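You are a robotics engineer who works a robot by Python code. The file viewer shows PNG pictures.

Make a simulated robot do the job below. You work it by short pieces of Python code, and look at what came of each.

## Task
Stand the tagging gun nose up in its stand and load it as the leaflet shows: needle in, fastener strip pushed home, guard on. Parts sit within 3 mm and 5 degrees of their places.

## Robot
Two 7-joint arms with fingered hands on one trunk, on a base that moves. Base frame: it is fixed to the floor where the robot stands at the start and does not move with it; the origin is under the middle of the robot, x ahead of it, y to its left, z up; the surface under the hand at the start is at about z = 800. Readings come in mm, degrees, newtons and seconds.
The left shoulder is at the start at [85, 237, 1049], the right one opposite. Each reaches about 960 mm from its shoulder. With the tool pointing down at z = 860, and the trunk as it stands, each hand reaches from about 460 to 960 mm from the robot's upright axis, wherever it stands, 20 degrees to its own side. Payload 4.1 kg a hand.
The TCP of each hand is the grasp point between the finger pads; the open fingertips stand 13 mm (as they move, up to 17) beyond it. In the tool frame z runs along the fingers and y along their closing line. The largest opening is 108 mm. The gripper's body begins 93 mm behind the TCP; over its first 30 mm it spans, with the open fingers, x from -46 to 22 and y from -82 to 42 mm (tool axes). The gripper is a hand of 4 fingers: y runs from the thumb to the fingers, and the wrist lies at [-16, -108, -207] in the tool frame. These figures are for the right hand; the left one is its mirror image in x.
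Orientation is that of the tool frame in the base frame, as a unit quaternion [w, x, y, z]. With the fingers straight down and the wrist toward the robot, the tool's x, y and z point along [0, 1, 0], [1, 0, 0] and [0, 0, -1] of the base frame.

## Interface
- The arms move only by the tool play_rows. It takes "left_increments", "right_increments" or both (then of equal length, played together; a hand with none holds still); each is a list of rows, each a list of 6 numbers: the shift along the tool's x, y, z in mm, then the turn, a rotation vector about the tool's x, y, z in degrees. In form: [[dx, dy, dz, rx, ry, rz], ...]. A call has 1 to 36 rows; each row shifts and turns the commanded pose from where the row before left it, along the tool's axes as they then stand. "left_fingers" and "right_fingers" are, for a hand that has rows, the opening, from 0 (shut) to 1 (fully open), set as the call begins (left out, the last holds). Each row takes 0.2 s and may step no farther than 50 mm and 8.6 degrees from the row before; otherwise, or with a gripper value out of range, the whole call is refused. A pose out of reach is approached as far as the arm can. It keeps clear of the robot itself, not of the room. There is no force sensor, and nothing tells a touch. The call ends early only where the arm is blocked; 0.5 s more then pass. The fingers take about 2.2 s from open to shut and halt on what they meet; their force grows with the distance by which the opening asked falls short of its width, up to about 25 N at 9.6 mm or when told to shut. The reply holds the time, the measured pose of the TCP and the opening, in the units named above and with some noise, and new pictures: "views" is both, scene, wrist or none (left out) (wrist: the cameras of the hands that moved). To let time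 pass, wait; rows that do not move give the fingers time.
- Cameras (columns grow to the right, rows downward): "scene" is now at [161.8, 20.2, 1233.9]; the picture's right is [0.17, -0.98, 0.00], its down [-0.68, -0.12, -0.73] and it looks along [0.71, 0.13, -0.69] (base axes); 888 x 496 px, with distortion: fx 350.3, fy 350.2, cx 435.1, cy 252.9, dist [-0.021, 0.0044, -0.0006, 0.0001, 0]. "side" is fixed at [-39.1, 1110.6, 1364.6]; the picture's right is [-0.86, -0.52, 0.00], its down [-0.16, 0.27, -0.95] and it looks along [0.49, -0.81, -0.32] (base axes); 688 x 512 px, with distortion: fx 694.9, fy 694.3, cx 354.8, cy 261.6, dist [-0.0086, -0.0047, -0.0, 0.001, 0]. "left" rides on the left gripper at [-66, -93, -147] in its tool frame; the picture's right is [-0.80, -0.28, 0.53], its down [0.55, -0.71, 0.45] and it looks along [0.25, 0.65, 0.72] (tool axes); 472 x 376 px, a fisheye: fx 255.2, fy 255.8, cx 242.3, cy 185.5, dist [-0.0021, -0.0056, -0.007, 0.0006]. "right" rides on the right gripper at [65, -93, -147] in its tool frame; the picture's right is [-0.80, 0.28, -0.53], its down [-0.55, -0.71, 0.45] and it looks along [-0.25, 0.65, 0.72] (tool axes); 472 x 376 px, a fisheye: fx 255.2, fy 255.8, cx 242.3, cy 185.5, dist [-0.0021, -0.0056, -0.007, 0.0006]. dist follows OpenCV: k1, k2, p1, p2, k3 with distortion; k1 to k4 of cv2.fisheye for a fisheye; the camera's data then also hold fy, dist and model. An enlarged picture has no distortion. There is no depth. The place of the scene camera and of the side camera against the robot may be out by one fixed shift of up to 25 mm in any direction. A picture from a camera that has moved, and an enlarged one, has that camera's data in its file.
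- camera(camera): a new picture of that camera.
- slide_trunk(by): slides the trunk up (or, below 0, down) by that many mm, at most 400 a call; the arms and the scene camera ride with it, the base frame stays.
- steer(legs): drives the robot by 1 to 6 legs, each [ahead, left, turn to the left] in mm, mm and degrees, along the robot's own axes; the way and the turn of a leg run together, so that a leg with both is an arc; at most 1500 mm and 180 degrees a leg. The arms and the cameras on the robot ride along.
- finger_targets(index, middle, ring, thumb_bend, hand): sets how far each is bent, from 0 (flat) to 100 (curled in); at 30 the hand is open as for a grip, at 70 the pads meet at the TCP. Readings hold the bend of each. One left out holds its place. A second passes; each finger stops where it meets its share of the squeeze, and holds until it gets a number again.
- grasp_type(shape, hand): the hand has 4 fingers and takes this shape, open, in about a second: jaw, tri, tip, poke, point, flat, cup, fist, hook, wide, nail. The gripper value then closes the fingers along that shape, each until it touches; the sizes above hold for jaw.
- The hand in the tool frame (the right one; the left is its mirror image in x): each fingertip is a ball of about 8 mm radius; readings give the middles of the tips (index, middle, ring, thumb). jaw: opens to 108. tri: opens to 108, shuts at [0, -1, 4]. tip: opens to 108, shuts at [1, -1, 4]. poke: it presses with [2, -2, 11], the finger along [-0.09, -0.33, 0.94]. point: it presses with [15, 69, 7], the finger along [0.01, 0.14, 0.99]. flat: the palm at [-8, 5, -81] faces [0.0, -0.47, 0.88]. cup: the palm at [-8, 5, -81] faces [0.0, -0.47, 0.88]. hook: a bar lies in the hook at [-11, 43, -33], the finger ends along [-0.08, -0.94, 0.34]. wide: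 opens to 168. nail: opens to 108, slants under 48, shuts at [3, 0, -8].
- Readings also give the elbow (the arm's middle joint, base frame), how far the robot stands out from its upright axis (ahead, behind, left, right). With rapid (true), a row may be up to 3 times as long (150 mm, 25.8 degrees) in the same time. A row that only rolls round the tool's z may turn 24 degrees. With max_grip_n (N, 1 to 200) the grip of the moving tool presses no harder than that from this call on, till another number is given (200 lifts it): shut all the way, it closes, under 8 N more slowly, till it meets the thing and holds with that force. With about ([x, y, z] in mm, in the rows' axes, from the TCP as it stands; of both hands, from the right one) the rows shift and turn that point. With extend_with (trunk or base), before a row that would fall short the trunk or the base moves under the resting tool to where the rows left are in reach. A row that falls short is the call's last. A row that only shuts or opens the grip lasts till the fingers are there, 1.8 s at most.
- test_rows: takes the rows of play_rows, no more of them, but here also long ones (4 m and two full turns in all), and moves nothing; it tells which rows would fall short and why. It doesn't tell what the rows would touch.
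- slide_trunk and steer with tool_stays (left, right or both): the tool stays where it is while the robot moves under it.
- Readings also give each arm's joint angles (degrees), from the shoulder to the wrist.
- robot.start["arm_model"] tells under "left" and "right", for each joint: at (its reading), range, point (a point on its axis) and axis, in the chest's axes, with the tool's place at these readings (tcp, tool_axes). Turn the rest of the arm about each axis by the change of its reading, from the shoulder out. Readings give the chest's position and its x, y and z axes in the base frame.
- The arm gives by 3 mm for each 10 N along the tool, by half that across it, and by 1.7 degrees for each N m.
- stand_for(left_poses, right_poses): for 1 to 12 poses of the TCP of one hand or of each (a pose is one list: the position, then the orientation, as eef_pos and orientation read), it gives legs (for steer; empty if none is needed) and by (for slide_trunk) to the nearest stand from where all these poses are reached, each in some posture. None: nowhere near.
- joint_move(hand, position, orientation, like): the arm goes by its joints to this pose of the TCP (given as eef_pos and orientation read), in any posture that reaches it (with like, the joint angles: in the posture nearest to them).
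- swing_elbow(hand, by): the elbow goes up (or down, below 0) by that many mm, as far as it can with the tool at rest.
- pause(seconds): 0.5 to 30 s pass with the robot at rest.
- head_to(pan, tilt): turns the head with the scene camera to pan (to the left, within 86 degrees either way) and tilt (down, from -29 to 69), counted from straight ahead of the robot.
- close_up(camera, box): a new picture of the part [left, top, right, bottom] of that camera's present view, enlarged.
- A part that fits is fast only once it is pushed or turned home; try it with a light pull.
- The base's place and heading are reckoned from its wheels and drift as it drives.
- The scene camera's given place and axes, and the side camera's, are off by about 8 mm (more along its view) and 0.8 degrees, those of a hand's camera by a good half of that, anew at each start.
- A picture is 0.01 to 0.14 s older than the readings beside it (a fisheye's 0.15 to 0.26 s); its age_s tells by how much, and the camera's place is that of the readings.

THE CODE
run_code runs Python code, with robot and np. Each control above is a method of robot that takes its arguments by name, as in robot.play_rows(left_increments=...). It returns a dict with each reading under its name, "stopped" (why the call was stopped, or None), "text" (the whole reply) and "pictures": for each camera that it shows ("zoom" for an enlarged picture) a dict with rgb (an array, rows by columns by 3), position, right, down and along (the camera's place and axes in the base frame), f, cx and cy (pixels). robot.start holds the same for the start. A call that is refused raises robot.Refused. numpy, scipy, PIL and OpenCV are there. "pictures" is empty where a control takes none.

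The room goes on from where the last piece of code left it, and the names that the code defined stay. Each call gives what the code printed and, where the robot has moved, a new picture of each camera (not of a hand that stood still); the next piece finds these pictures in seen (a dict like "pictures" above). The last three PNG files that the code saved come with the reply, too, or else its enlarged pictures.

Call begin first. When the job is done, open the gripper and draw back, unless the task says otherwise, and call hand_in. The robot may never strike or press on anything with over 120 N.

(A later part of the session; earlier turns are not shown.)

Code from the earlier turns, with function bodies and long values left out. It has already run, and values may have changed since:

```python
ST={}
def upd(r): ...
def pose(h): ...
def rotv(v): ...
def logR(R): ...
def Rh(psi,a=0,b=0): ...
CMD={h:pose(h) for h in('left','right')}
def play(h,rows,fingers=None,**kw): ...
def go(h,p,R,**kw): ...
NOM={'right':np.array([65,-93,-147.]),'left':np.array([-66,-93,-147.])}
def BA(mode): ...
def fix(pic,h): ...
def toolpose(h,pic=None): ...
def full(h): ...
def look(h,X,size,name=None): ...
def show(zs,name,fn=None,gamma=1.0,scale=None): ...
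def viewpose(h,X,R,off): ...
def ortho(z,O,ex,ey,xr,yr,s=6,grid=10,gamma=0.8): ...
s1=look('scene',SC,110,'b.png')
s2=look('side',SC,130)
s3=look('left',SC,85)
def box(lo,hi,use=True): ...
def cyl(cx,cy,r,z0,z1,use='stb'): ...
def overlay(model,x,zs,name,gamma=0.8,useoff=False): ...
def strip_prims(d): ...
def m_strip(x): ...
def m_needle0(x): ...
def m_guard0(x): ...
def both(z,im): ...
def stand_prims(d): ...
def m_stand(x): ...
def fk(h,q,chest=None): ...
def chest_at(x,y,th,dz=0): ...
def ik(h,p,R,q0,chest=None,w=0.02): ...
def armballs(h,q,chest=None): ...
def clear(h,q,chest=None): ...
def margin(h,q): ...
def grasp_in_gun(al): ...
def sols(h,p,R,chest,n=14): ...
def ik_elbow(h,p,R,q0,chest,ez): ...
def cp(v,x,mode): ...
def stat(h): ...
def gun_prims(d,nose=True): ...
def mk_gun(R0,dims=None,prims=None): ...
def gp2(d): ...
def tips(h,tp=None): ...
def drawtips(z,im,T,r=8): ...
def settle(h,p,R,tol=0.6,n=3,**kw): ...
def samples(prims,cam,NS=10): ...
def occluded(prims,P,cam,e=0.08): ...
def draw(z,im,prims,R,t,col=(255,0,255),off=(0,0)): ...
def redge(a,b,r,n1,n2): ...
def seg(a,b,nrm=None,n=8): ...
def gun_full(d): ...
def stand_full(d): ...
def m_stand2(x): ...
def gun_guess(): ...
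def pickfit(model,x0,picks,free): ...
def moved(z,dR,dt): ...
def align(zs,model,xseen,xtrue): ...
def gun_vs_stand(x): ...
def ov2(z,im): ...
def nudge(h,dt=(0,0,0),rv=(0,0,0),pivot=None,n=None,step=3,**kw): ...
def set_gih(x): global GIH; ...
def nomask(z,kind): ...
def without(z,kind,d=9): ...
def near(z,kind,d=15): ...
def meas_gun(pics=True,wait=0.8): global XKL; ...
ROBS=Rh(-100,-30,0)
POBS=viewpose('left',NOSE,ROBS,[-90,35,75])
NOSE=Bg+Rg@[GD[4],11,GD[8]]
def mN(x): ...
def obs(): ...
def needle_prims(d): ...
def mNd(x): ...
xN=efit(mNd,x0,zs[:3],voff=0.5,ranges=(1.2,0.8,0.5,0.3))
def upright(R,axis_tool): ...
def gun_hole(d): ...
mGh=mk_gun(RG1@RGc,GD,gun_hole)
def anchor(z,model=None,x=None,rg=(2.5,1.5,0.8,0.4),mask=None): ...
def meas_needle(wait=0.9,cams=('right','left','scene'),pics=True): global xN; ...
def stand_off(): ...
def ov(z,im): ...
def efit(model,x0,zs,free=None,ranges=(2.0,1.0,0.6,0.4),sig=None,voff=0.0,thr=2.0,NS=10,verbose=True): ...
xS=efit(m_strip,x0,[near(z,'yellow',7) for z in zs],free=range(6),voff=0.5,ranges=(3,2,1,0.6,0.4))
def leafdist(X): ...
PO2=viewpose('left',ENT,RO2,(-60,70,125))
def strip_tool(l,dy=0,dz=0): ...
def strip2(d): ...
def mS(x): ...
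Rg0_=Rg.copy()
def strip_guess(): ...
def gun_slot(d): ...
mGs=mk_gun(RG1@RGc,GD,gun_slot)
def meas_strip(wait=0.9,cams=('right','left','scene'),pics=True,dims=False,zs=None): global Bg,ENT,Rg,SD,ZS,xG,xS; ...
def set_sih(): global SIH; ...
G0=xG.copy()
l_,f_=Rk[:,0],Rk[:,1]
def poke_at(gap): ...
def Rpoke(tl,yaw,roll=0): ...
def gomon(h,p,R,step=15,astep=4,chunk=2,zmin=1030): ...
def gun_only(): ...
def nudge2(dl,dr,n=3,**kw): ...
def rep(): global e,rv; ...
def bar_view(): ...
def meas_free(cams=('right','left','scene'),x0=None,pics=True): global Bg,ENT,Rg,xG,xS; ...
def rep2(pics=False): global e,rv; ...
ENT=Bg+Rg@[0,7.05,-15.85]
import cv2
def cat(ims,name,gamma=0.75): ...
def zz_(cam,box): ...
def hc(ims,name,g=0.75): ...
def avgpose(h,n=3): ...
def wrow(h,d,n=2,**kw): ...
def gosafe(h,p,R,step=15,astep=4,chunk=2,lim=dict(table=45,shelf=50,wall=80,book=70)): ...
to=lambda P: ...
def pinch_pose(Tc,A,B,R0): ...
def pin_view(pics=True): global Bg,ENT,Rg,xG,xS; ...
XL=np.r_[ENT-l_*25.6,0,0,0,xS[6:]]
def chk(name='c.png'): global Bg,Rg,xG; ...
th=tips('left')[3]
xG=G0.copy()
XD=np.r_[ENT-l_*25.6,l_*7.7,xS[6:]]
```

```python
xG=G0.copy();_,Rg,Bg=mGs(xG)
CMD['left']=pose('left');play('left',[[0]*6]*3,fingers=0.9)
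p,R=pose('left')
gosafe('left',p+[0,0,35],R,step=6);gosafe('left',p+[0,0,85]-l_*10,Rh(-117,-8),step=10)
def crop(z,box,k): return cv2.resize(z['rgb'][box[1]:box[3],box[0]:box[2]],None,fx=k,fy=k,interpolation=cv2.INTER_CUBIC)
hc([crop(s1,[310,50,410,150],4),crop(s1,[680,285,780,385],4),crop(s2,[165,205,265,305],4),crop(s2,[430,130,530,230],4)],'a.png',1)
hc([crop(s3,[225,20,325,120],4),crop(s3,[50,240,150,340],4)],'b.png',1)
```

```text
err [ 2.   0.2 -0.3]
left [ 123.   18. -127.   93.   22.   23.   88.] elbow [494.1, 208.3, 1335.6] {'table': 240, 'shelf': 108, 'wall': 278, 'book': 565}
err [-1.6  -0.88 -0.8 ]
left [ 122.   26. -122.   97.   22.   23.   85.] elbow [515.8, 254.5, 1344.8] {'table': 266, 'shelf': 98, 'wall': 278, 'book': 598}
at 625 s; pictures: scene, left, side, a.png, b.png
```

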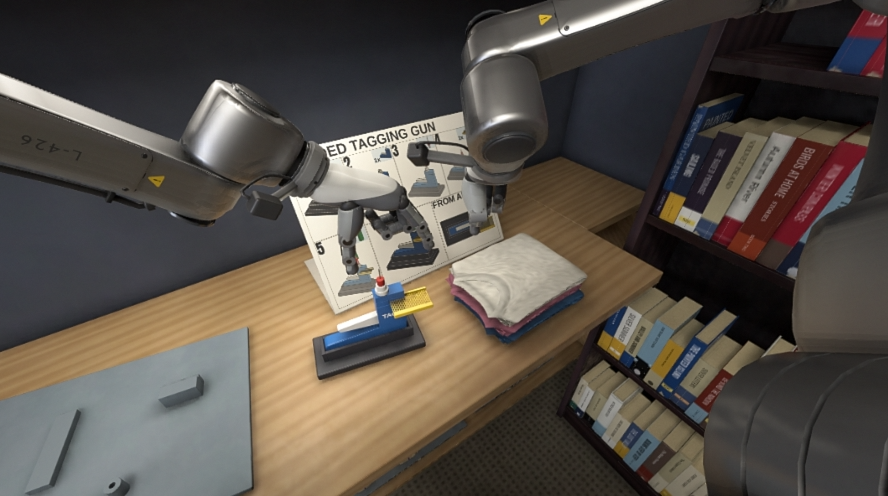

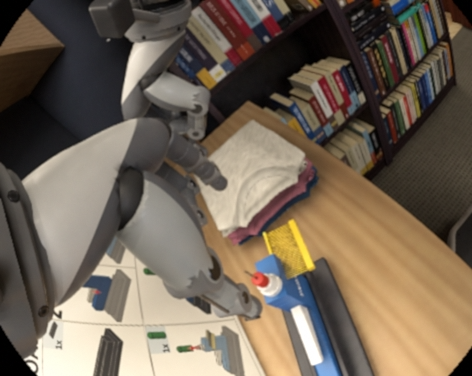

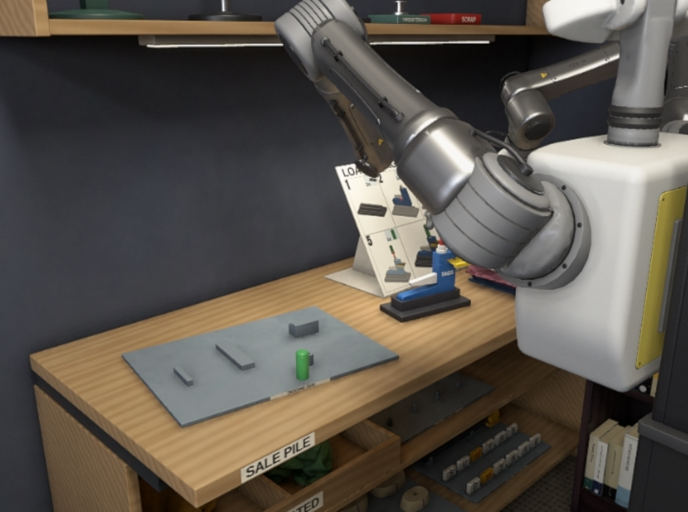

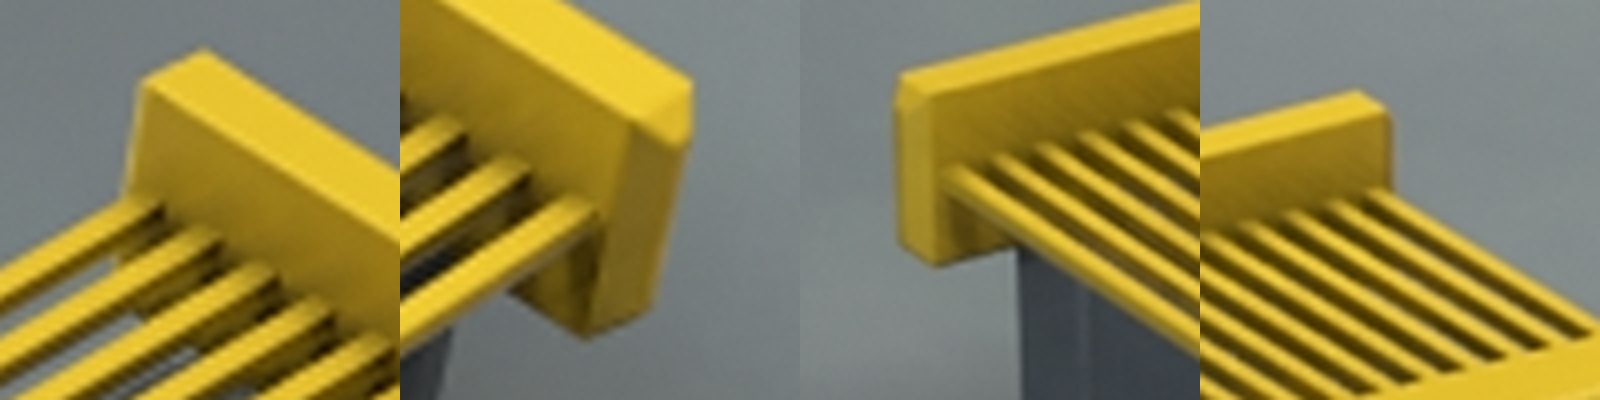

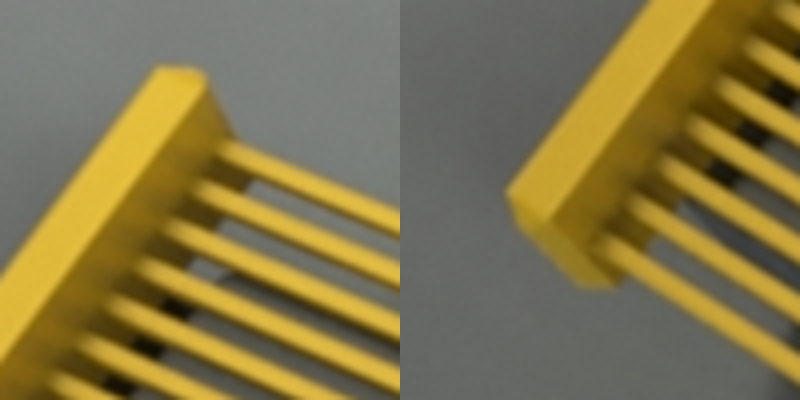

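```python
print(POBS,logR(ROBS@Rh(-117).T),PO2)
ok=gomon('left',Bg+Rg@[-125,0,75],Rh(-117,-25))
print(ok)
RT2=rotv(np.cross([0,0,1.],l_)*8)@Rh(-25)
tipT=np.array(ST['right_fingertips'][0])
ok=gosafe('right',Bg+Rg@[30,11,55]-RT2@tipT,RT2) and gosafe('right',Bg+Rg@[-13,11,23]-RT2@tipT,RT2,step=8)
def needle_rel(pics=True):
    global xN,xG,Rg,Bg
    upd(robot.pause(seconds=0.8))
    zs=[look(h,NOSE+[0,0,2],85 if h in NOM else 130) for h in('right','left','scene')]
    xG=efit(mGh,xG,zs,voff=1.0,ranges=(3,2,1.2,0.7,0.4),sig=[2,2,1,1,1,.5],verbose=False);_,Rg,Bg=mGh(xG)
    za=[anchor(z,mGh,xG,mask=z)[0] for z in zs]
    x0=xN.copy();x0[:3]=Bg+Rg@NREL
    xN=efit(mNd,x0,za,free=[0,1,2,3,4],ranges=(1.5,1,0.6,0.3),verbose=False);_,Rn,tn=mNd(xN)
    print('gun',xG,'needle in gun',(tn-Bg)@Rg,'axis',np.degrees(Rn[:,2]@Rg)[:2],'tip',((tips('right')-Bg)@Rg)[0])
    def ov(z,im): draw(z,im,*mNd(xN));draw(z,im,*mGh(xG),col=(0,255,0))
    if pics: show(za[:2],'a.png',ov,0.7);show(za[2:],'b.png',ov,0.7)
    return za
xG=G0.copy();_,Rg,Bg=mGs(xG);NREL=(NOSE+[0,0,11]-Bg)@Rg;print(NREL,xN)
za0=needle_rel()
```

```text
[591.62 -95.57 979.29] [-28.55   9.55  16.61] [ 553.36 -139.25 1028.32]
lowest elbow 1263.8 err [0.07 0.58 1.78]
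left [ 103.   48. -112.  107.   19.   25.   69.] elbow [570.6, 414.9, 1263.8] {'table': 214, 'shelf': 104, 'wall': 247, 'book': 756}
True
err [ 2.33 -0.86  0.58]
right [ 122.   84. -120.  128. -110.   50.  -95.] elbow [116.8, -387.4, 1330.1] {'table': 299, 'shelf': 154, 'wall': 378, 'book': 123}
err [-0.81  0.35 -0.31]
right [ 117.   74. -116.  129. -117.   51.  -81.] elbow [178.9, -371.0, 1329.2] {'table': 266, 'shelf': 164, 'wall': 368, 'book': 156}
[-31.7   10.81  26.51] [ 491.02 -147.24  943.1    -0.19   -0.28    2.93   13.61]
gun [ 467.31 -171.11  916.51    0.11    0.18    0.31] needle in gun [-31.92  10.96  26.88] axis [ 0.04 -0.33] tip [-14.18   9.97  22.93]
at 635 s; pictures: scene, right, left, side, a.png, b.png
```

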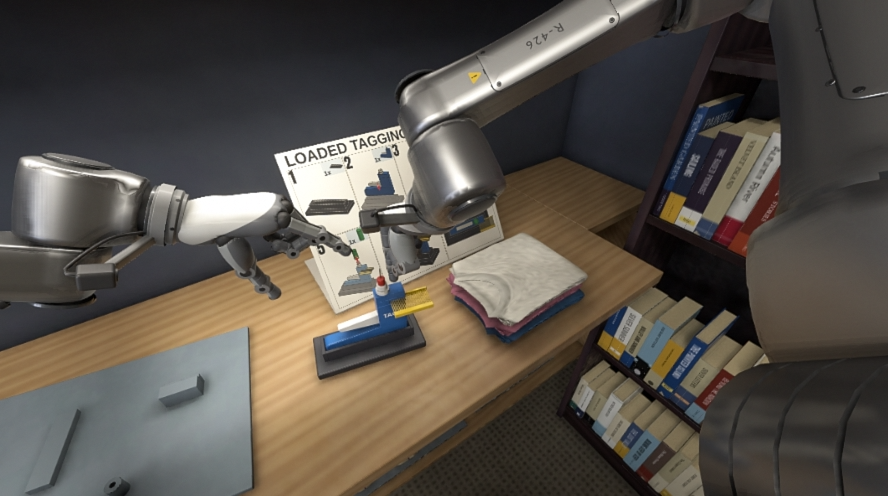

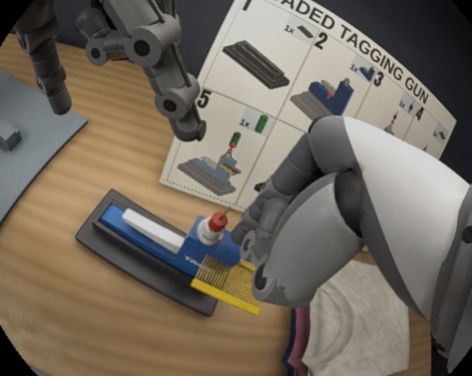

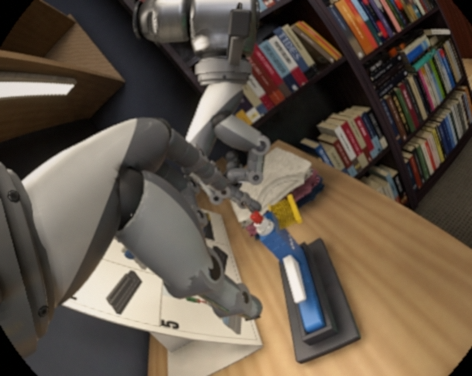

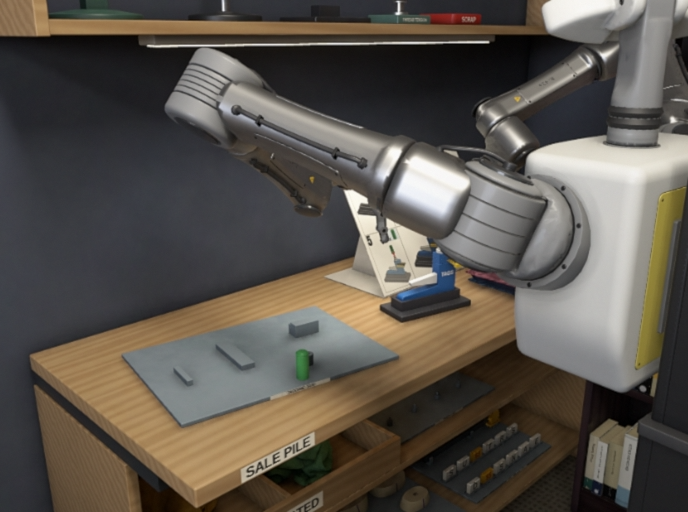

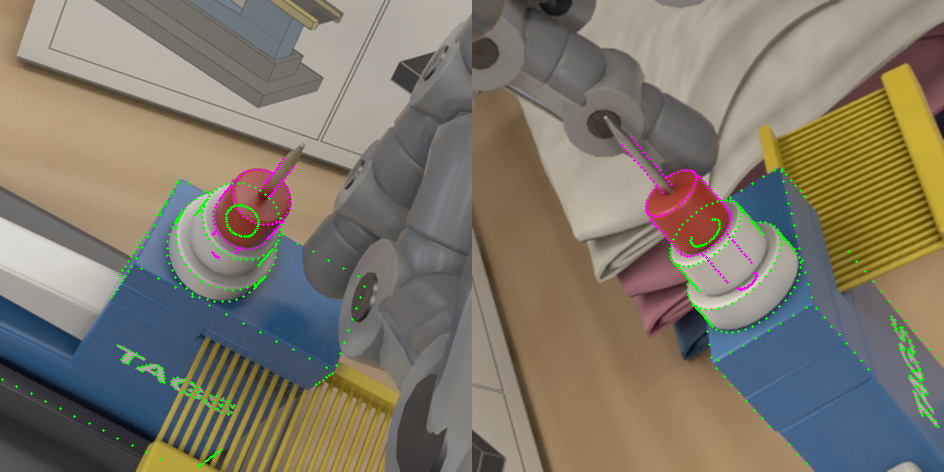

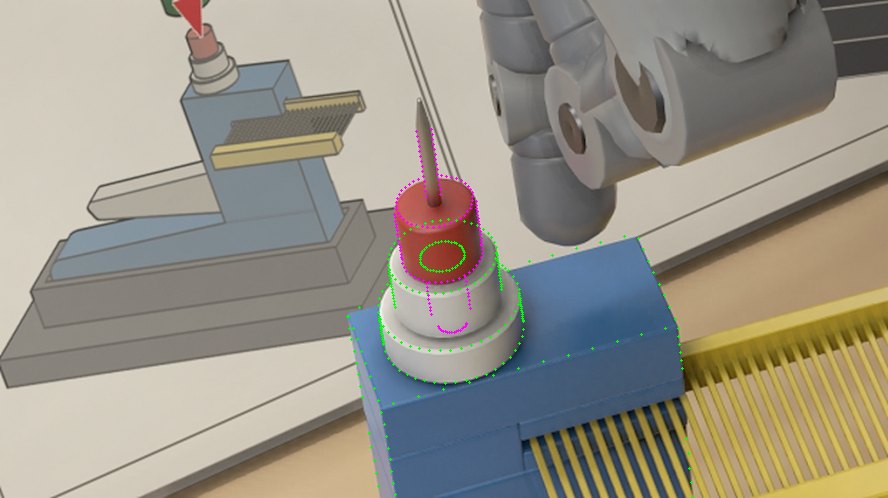

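```python
wrow('right',-l_*4.5+f_*0.8+[0,0,1],3);za1=needle_rel(False)
wrow('right',-l_*2.0,3);za1=needle_rel()
```

```text
gun [ 466.98 -170.85  916.41    0.13    0.18    0.29] needle in gun [-31.9   11.08  26.94] axis [0.36 1.98] tip [-18.86   9.87  23.2 ]
gun [ 467.15 -171.3   915.98    0.2     0.17    0.33] needle in gun [-31.92  11.11  26.97] axis [0.35 1.95] tip [-19.77  10.02  23.21]
at 639 s; pictures: scene, right, side, a.png, b.png
```

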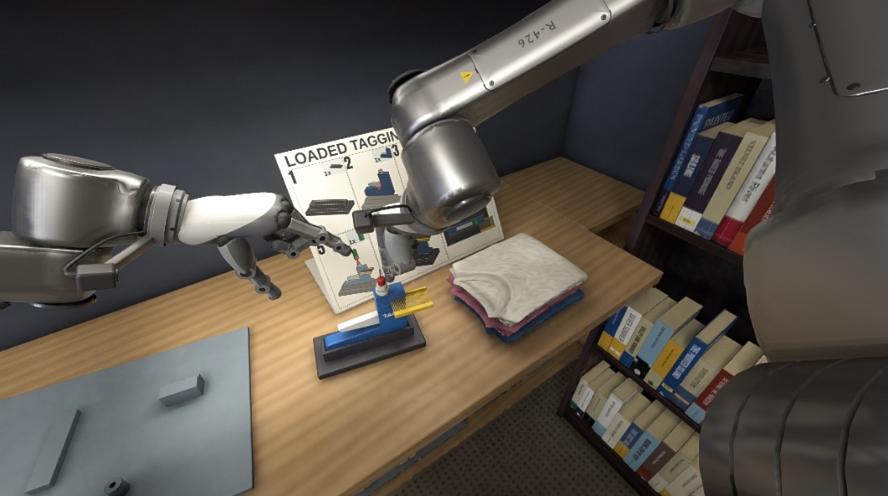

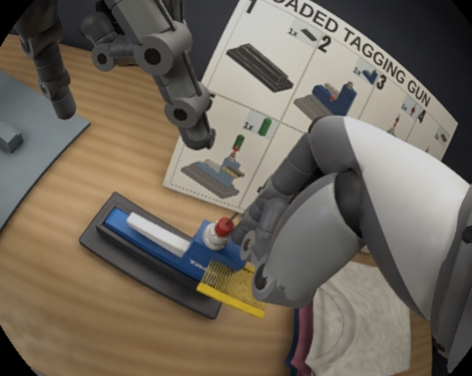

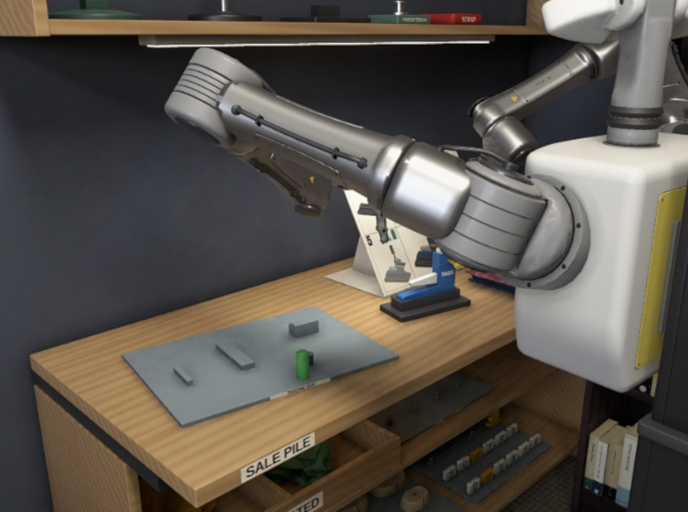

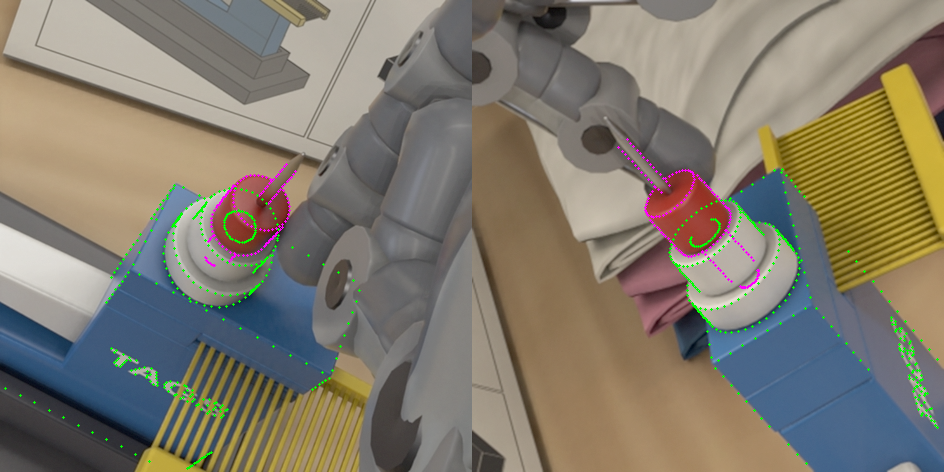

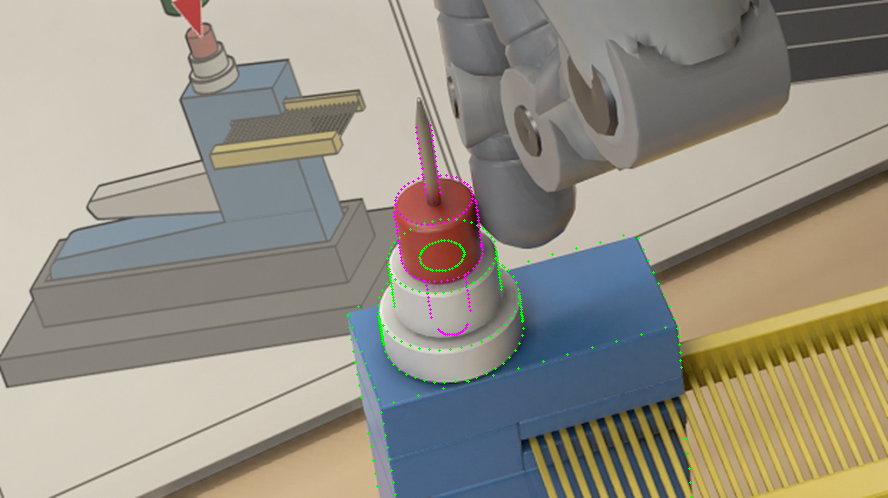

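```python
wrow('right',-l_*2.5,3);za2=needle_rel()
print(ST['right_fingertips'][0])
def blend(a,b):
    g=lambda z:cv2.cvtColor(z['rgb'],cv2.COLOR_RGB2GRAY)
    return np.dstack([g(a),g(b),g(b)])
hc([blend(za0[2],za2[2])],'c.png',0.6)
```

```text
gun [ 467.21 -169.99  916.85   -0.15    0.45    0.07] needle in gun [-31.98  11.04  27.01] axis [0.19 1.48] tip [-19.74  10.25  24.18]
[1.5, 0.8, 2.9]
at 640 s; pictures: scene, side, a.png, b.png, c.png
```

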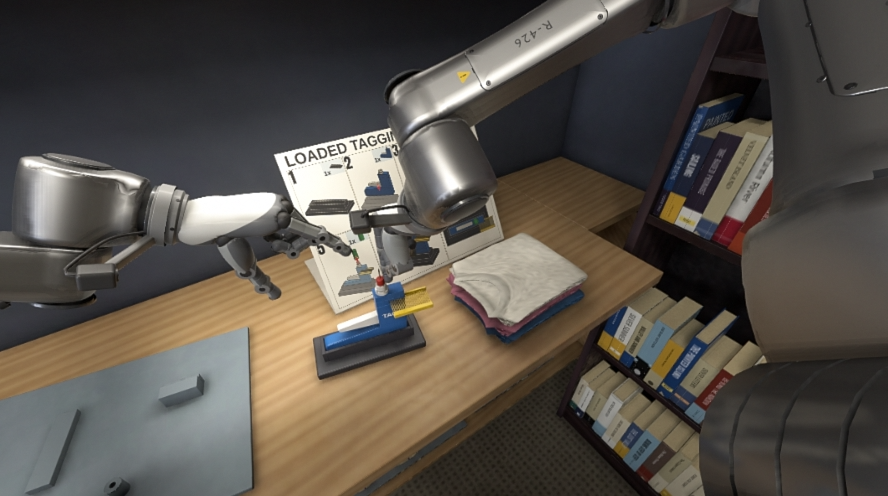

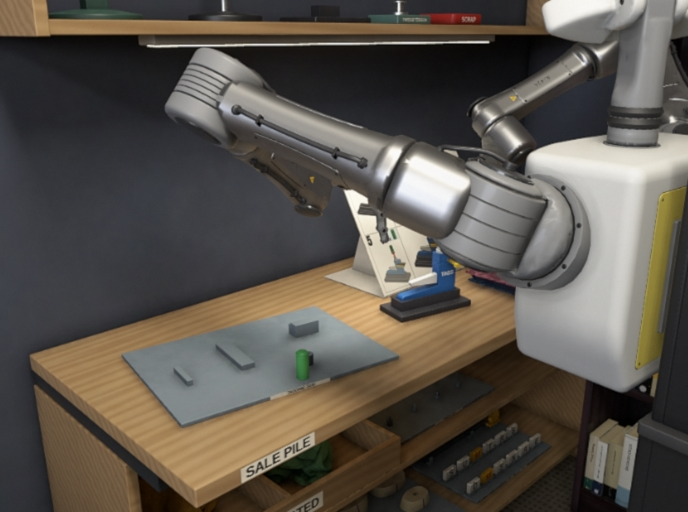

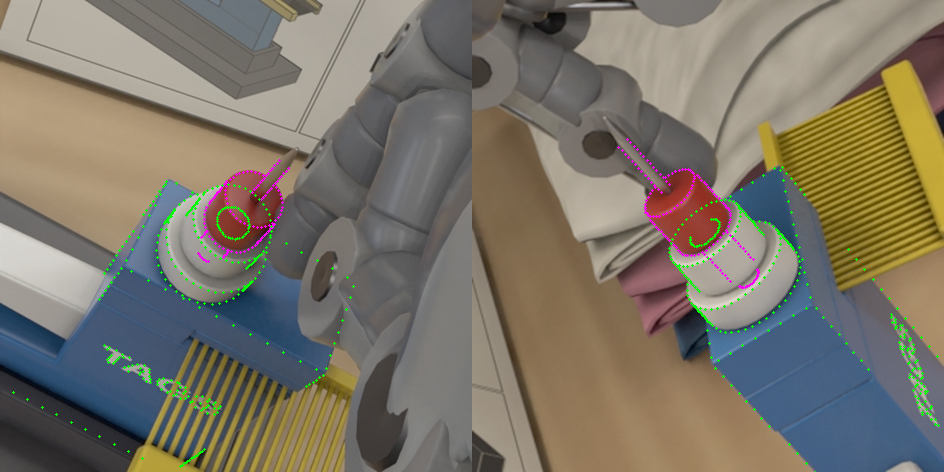

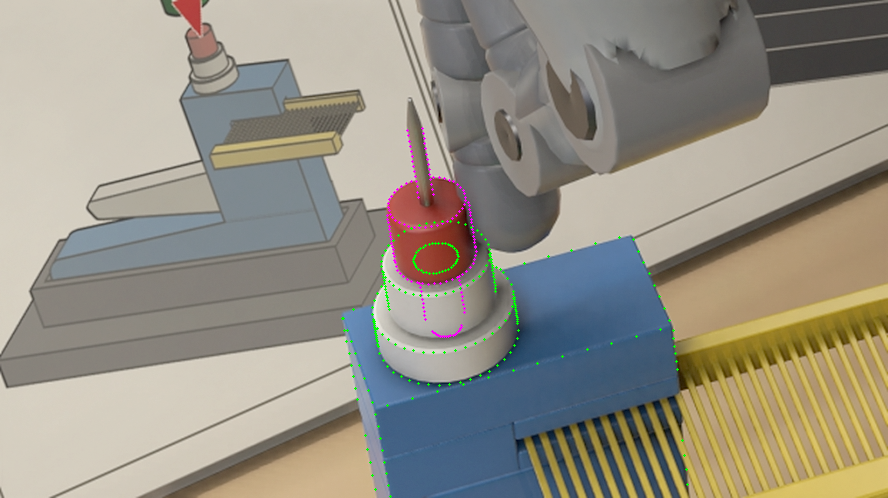

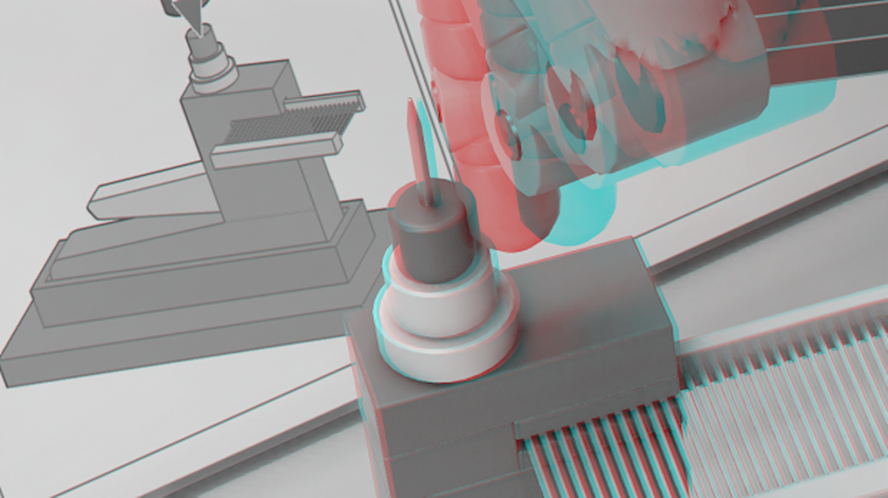

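```python
wrow('right',l_*12,4)
p,R=pose('right');gosafe('right',p+l_*25+[0,0,35],Rh(-27.4),step=10)
upd(robot.grasp_type(shape='tri',hand='right'));CMD['right']=pose('right');play('right',[[0]*6]*4,fingers=0.52)
upd(robot.pause(seconds=0.8))
xG=G0.copy();_,Rg,Bg=mGs(xG)
e,rv=meas_free(x0=XD,pics=True)
def kabsch(A,B):
    a=A.mean(0);b=B.mean(0);U,S,Vt=np.linalg.svd((B-b).T@(A-a));D=np.diag([1,1,np.linalg.det(U@Vt)]);R=U@D@Vt;return b-R@a,R
TT=np.array([[9.8,21.4,4.6],[-9.1,21.6,4.0],[-1.8,-26.2,2.8]])
_,Rs,ts=mS(xS);TW=np.array([[39,6.7,0],[57.9,6.7,0],[50.3,-41.0,0]])@Rs.T+ts
PGr,RGr=kabsch(TT,TW);print(PGr,logR(Rg.T@RGr@Rh(-27.4).T@Rg),ST['right_fingertips'])
```

```text
err [-0.49  0.99  1.2 ]
right [ 125.   75. -120.  128. -109.   58.  -89.] elbow [159.7, -363.2, 1355.7] {'table': 296, 'shelf': 142, 'wall': 369, 'book': 161}
fit [ 484.56 -150.96  900.56   -3.68   -6.76    0.26   62.06    2.83    8.83   35.75    6.51    7.22    1.  ] n [110, 88, 111] med 0.071 
gun [ 466.65 -170.72  916.26    0.1     0.22    0.11] lead end (l,y,z) [-25.78  -0.14   0.18] roll,pitch,yaw [ 7.66 -0.07  0.21]
[ 448.76 -187.44  902.32] [9.14 1.77 0.03] [[8.8, 35.9, 4.3], [-9.2, 36.6, 4.2], [-26.3, -7.6, -60.0], [-4.0, -36.6, 3.6]]
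at 647 s; pictures: scene, right, side, a.png, b.png
```

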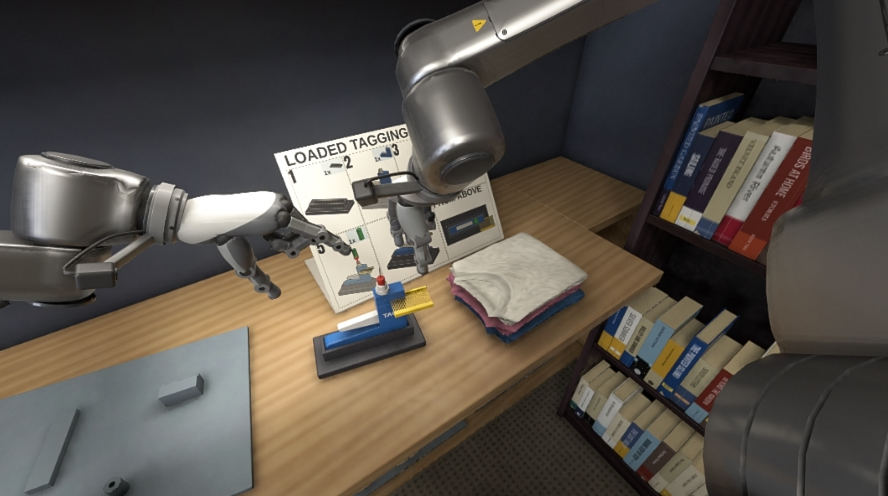

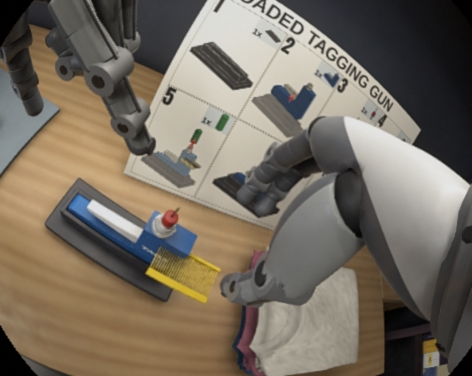

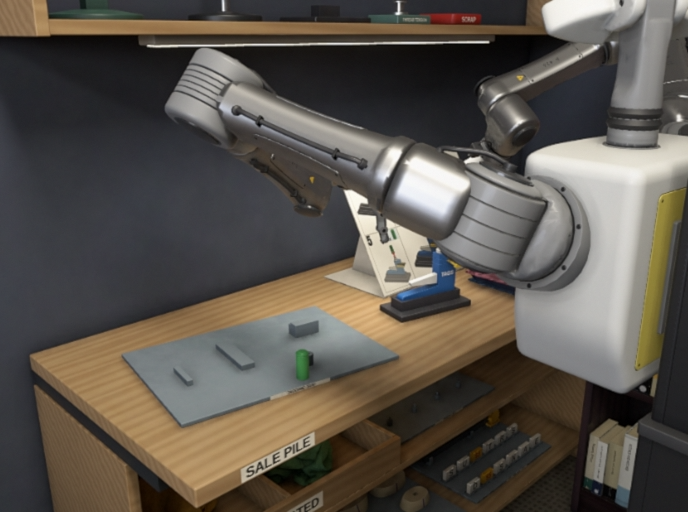

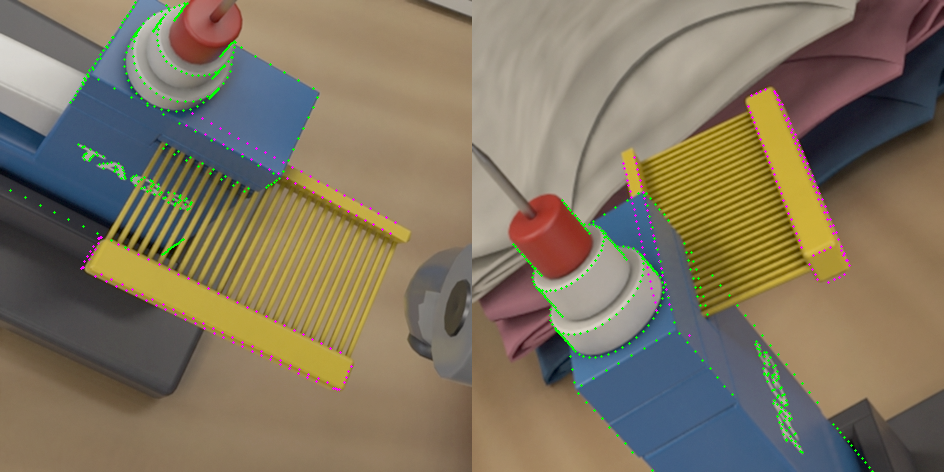

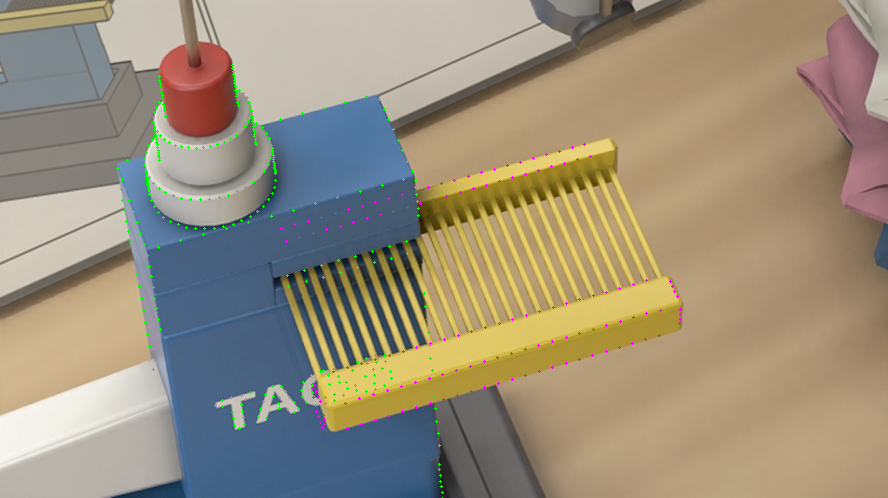

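```python
gosafe('right',PGr+l_*4+[0,0,30],RGr,step=10);go('right',PGr+l_*2+[0,0,8],RGr,step=6);go('right',PGr,RGr,step=4)
CMD['right']=pose('right');play('right',[[0]*6]*4,fingers=0.37)
def rep3(pics=False,x0=None):
    global e,rv
    upd(robot.pause(seconds=0.8));e,rv=meas_free(pics=pics,x0=x0);_,R_,t_=mS(xS)
    print('   right tips',((tips('right')[[0,1,3]]-t_)@R_).round(1).tolist(),'w',ST['right_grip_width']);gun_only()
rep3(True)
```

```text
err [ 0.88 -1.21  0.48]
right [ 117.   74. -119.  140. -133.   65.  -67.] elbow [180.3, -374.0, 1331.8] {'table': 236, 'shelf': 221, 'wall': 425, 'book': 157}
right at [ 447.8 -188.6  909.2] err [-0.04  0.61 -1.12] ang [-0.19 -0.15  0.12] w 57.0 elbow [202.3, -368.7, 1319.7]
right at [ 448.9 -186.4  902.8] err [0.14 1.04 0.48] ang [-0.18 -0.16  0.02] w 57.0 elbow [209.7, -367.5, 1312.4]
fit [ 485.18 -151.05  901.15   -2.31   -5.22    0.56   62.06    2.83    8.83   35.75    6.51    7.22    1.  ] n [95, 100, 58] med 0.098 
gun [ 467.71 -170.93  916.66    0.66    1.14    0.11] lead end (l,y,z) [-25.67  -0.29   0.46] roll,pitch,yaw [6.72 0.36 0.52]
   right tips [[39.9, 13.5, 2.4], [57.0, 12.7, 2.2], [49.7, -44.0, -1.5]] w 41.5
gun shift in scene picture (mm) [-0.32 -0.59] stand [-0.4  -0.09]
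at 654 s; pictures: scene, right, side, a.png, b.png
```

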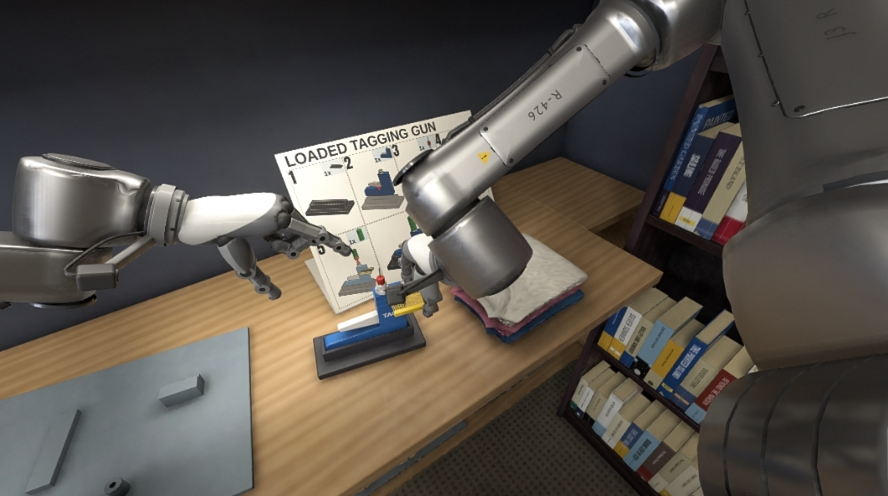

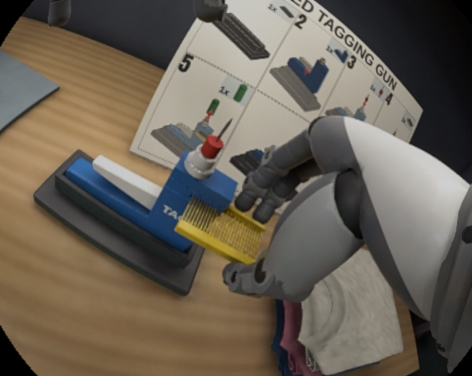

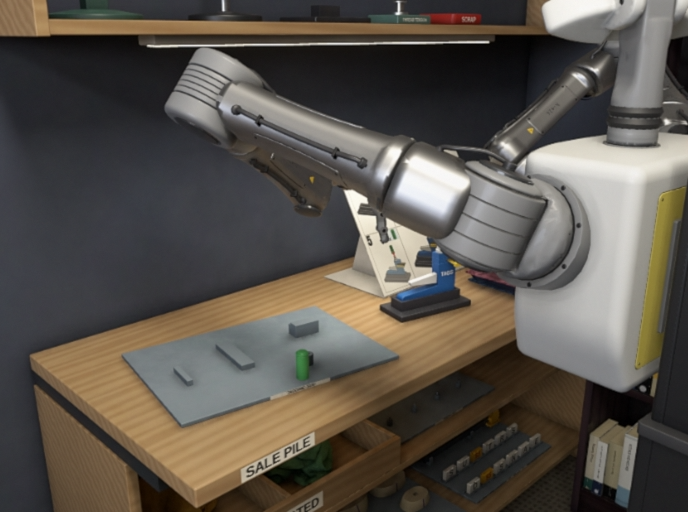

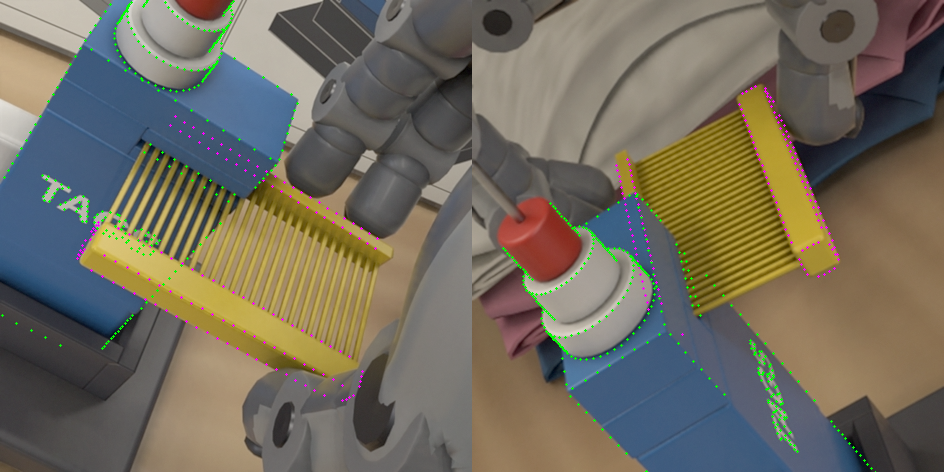

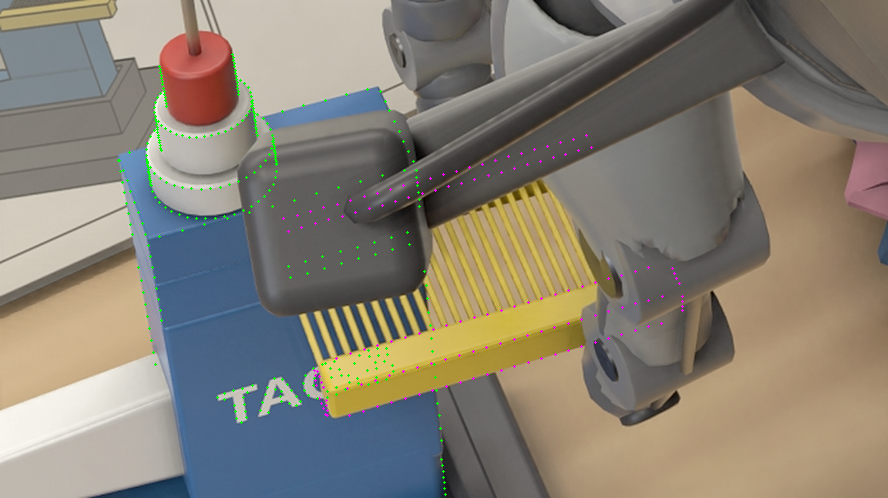

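```python
nudge('right',-f_*2.2,l_*-2.0,pivot=tips('right')[3],n=3)
CMD['right']=pose('right');play('right',[[0]*6]*8,fingers=0.0,max_grip_n=7)
xG=G0.copy();rep3(False)
play('right',[[0]*6]*4,fingers=0.0,max_grip_n=12)
nudge('right',(0,0,0),-l_*rv[0]*0.9,pivot=ENT,n=5)
rep3(True,x0=XL)
```

```text
fit [ 484.19 -150.36  901.16   -2.96   -6.74   -0.18   62.06    2.83    8.83   35.75    6.51    7.22    1.  ] n [89, 89, 76] med 0.069 
gun [ 466.33 -169.9   916.49    0.11    0.15    0.05] lead end (l,y,z) [-25.55  -0.12   0.53] roll,pitch,yaw [ 7.25  0.53 -0.16]
   right tips [[40.5, 7.6, -1.0], [59.8, 6.8, -1.3], [51.0, -42.0, 0.4]] w 33.0
gun shift in scene picture (mm) [0.02 0.47] stand [-0.4   0.13]
fit [ 484.53 -151.05  900.81   -0.74   -0.26    0.11   62.06    2.83    8.83   35.75    6.51    7.22    1.  ] n [94, 90, 84] med 0.06 
gun [ 466.54 -170.29  916.19    0.09    0.13    0.05] lead end (l,y,z) [-25.35   0.13   0.49] roll,pitch,yaw [ 0.44 -0.47  0.13]
   right tips [[40.6, 7.3, -0.2], [57.6, 7.2, -1.2], [50.8, -41.6, 0.2]] w 32.0
gun shift in scene picture (mm) [-0.03  0.35] stand [-0.39  0.31]
at 662 s; pictures: scene, right, side, a.png, b.png
```

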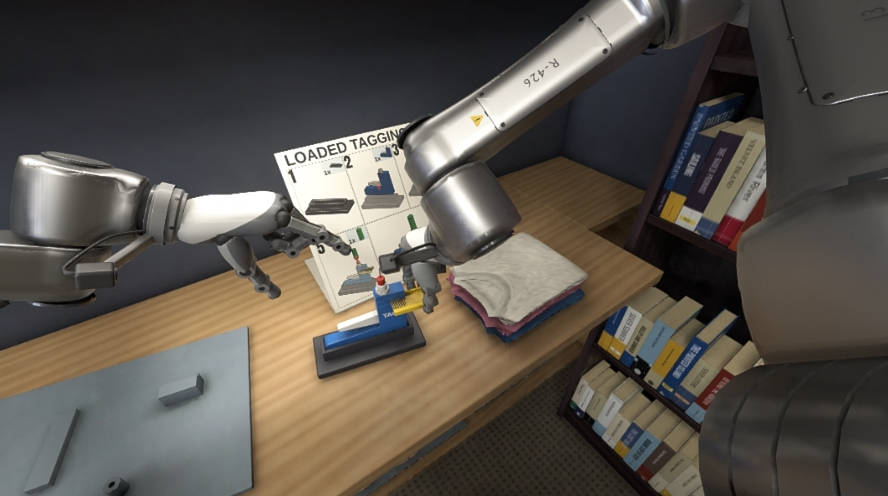

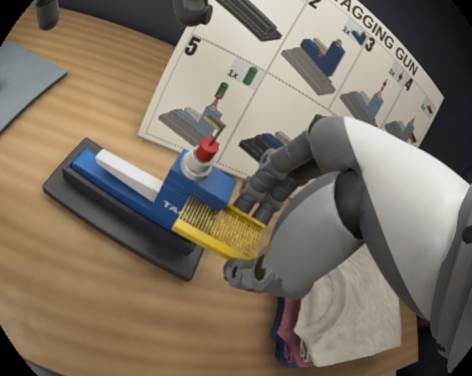

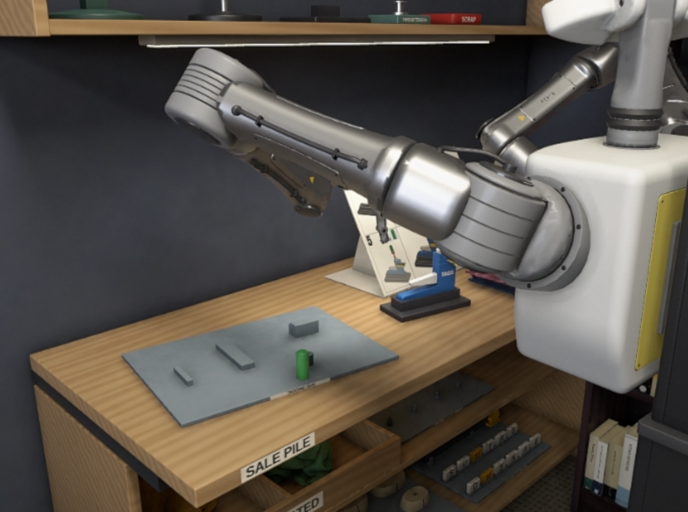

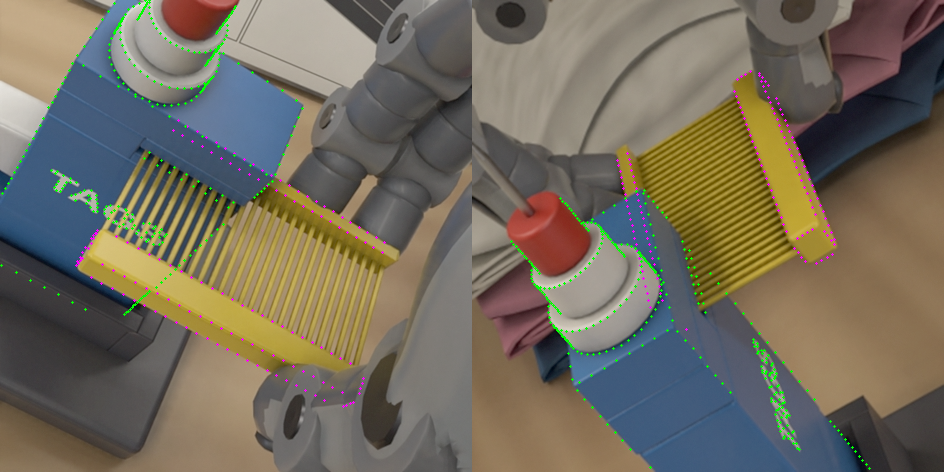

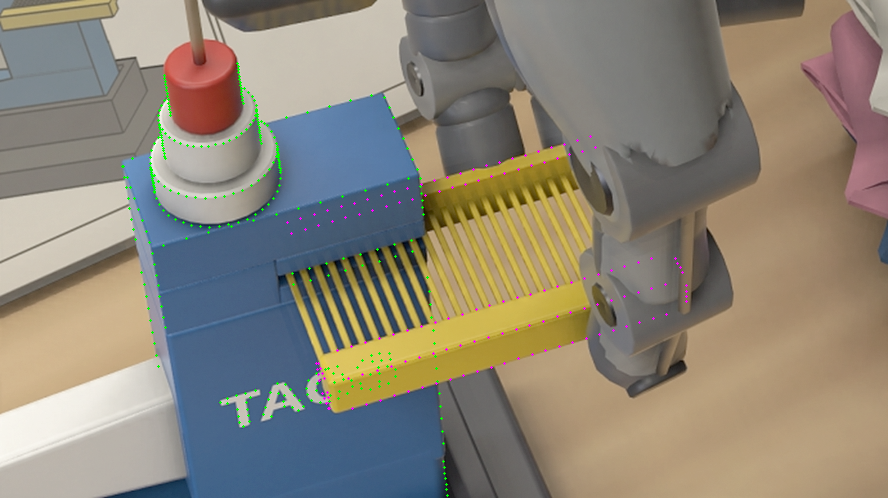

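```python
def setih():
    global SIH2
    p,R=toolpose('right',full('right'));_,Rs,ts=mS(xS);SIH2=(R.T@(ts-p),R.T@Rs)
def pred():
    p,R=toolpose('right',full('right'));return np.r_[p+R@SIH2[0],logR(R@SIH2[1]@Rg0_.T),xS[6:]]
def rep4(pics=False):
    global e,rv
    upd(robot.pause(seconds=0.7))
    import io,contextlib
    with contextlib.redirect_stdout(io.StringIO()): e,rv=meas_free(pics=pics,x0=pred())
    print('lead',e,'rpy',rv,'| gun',(xG[:3]-G0[:3])@Rg,(xG[3:6]-G0[3:6])@Rg,'| tcp',(pose('right')[0]-G0[:3])@Rg);setih()
setih()
for d in (2,3,4,4):
    wrow('right',l_*d,3);rep4()
rep4(True)
```

```text
lead [-24.41   0.02   0.69] rpy [0.75 0.15 0.35] | gun [ 0.13 -0.29 -0.34] [0.07 0.05 0.16] | tcp [ 26.   -10.32 -12.56]
lead [-21.23  -0.19   0.8 ] rpy [0.98 0.2  0.12] | gun [ 0.01 -0.43 -0.  ] [0.02 0.07 0.16] | tcp [ 29.57  -9.81 -11.65]
lead [-16.7    0.5   -0.07] rpy [ 0.52 -0.44 -0.3 ] | gun [-0.34 -0.49  0.35] [0.03 0.08 0.16] | tcp [ 32.62  -9.82 -11.84]
lead [-12.91   0.46  -0.17] rpy [ 0.68 -0.51 -0.18] | gun [ 0.05 -0.12  0.02] [-0.11  0.04  0.15] | tcp [ 36.69 -10.48 -12.69]
lead [-13.     0.41  -0.12] rpy [ 0.71 -0.5  -0.18] | gun [-0.07 -0.18 -0.08] [-0.12  0.04  0.16] | tcp [ 36.6  -10.53 -12.69]
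at 670 s; pictures: scene, right, side, a.png, b.png
```

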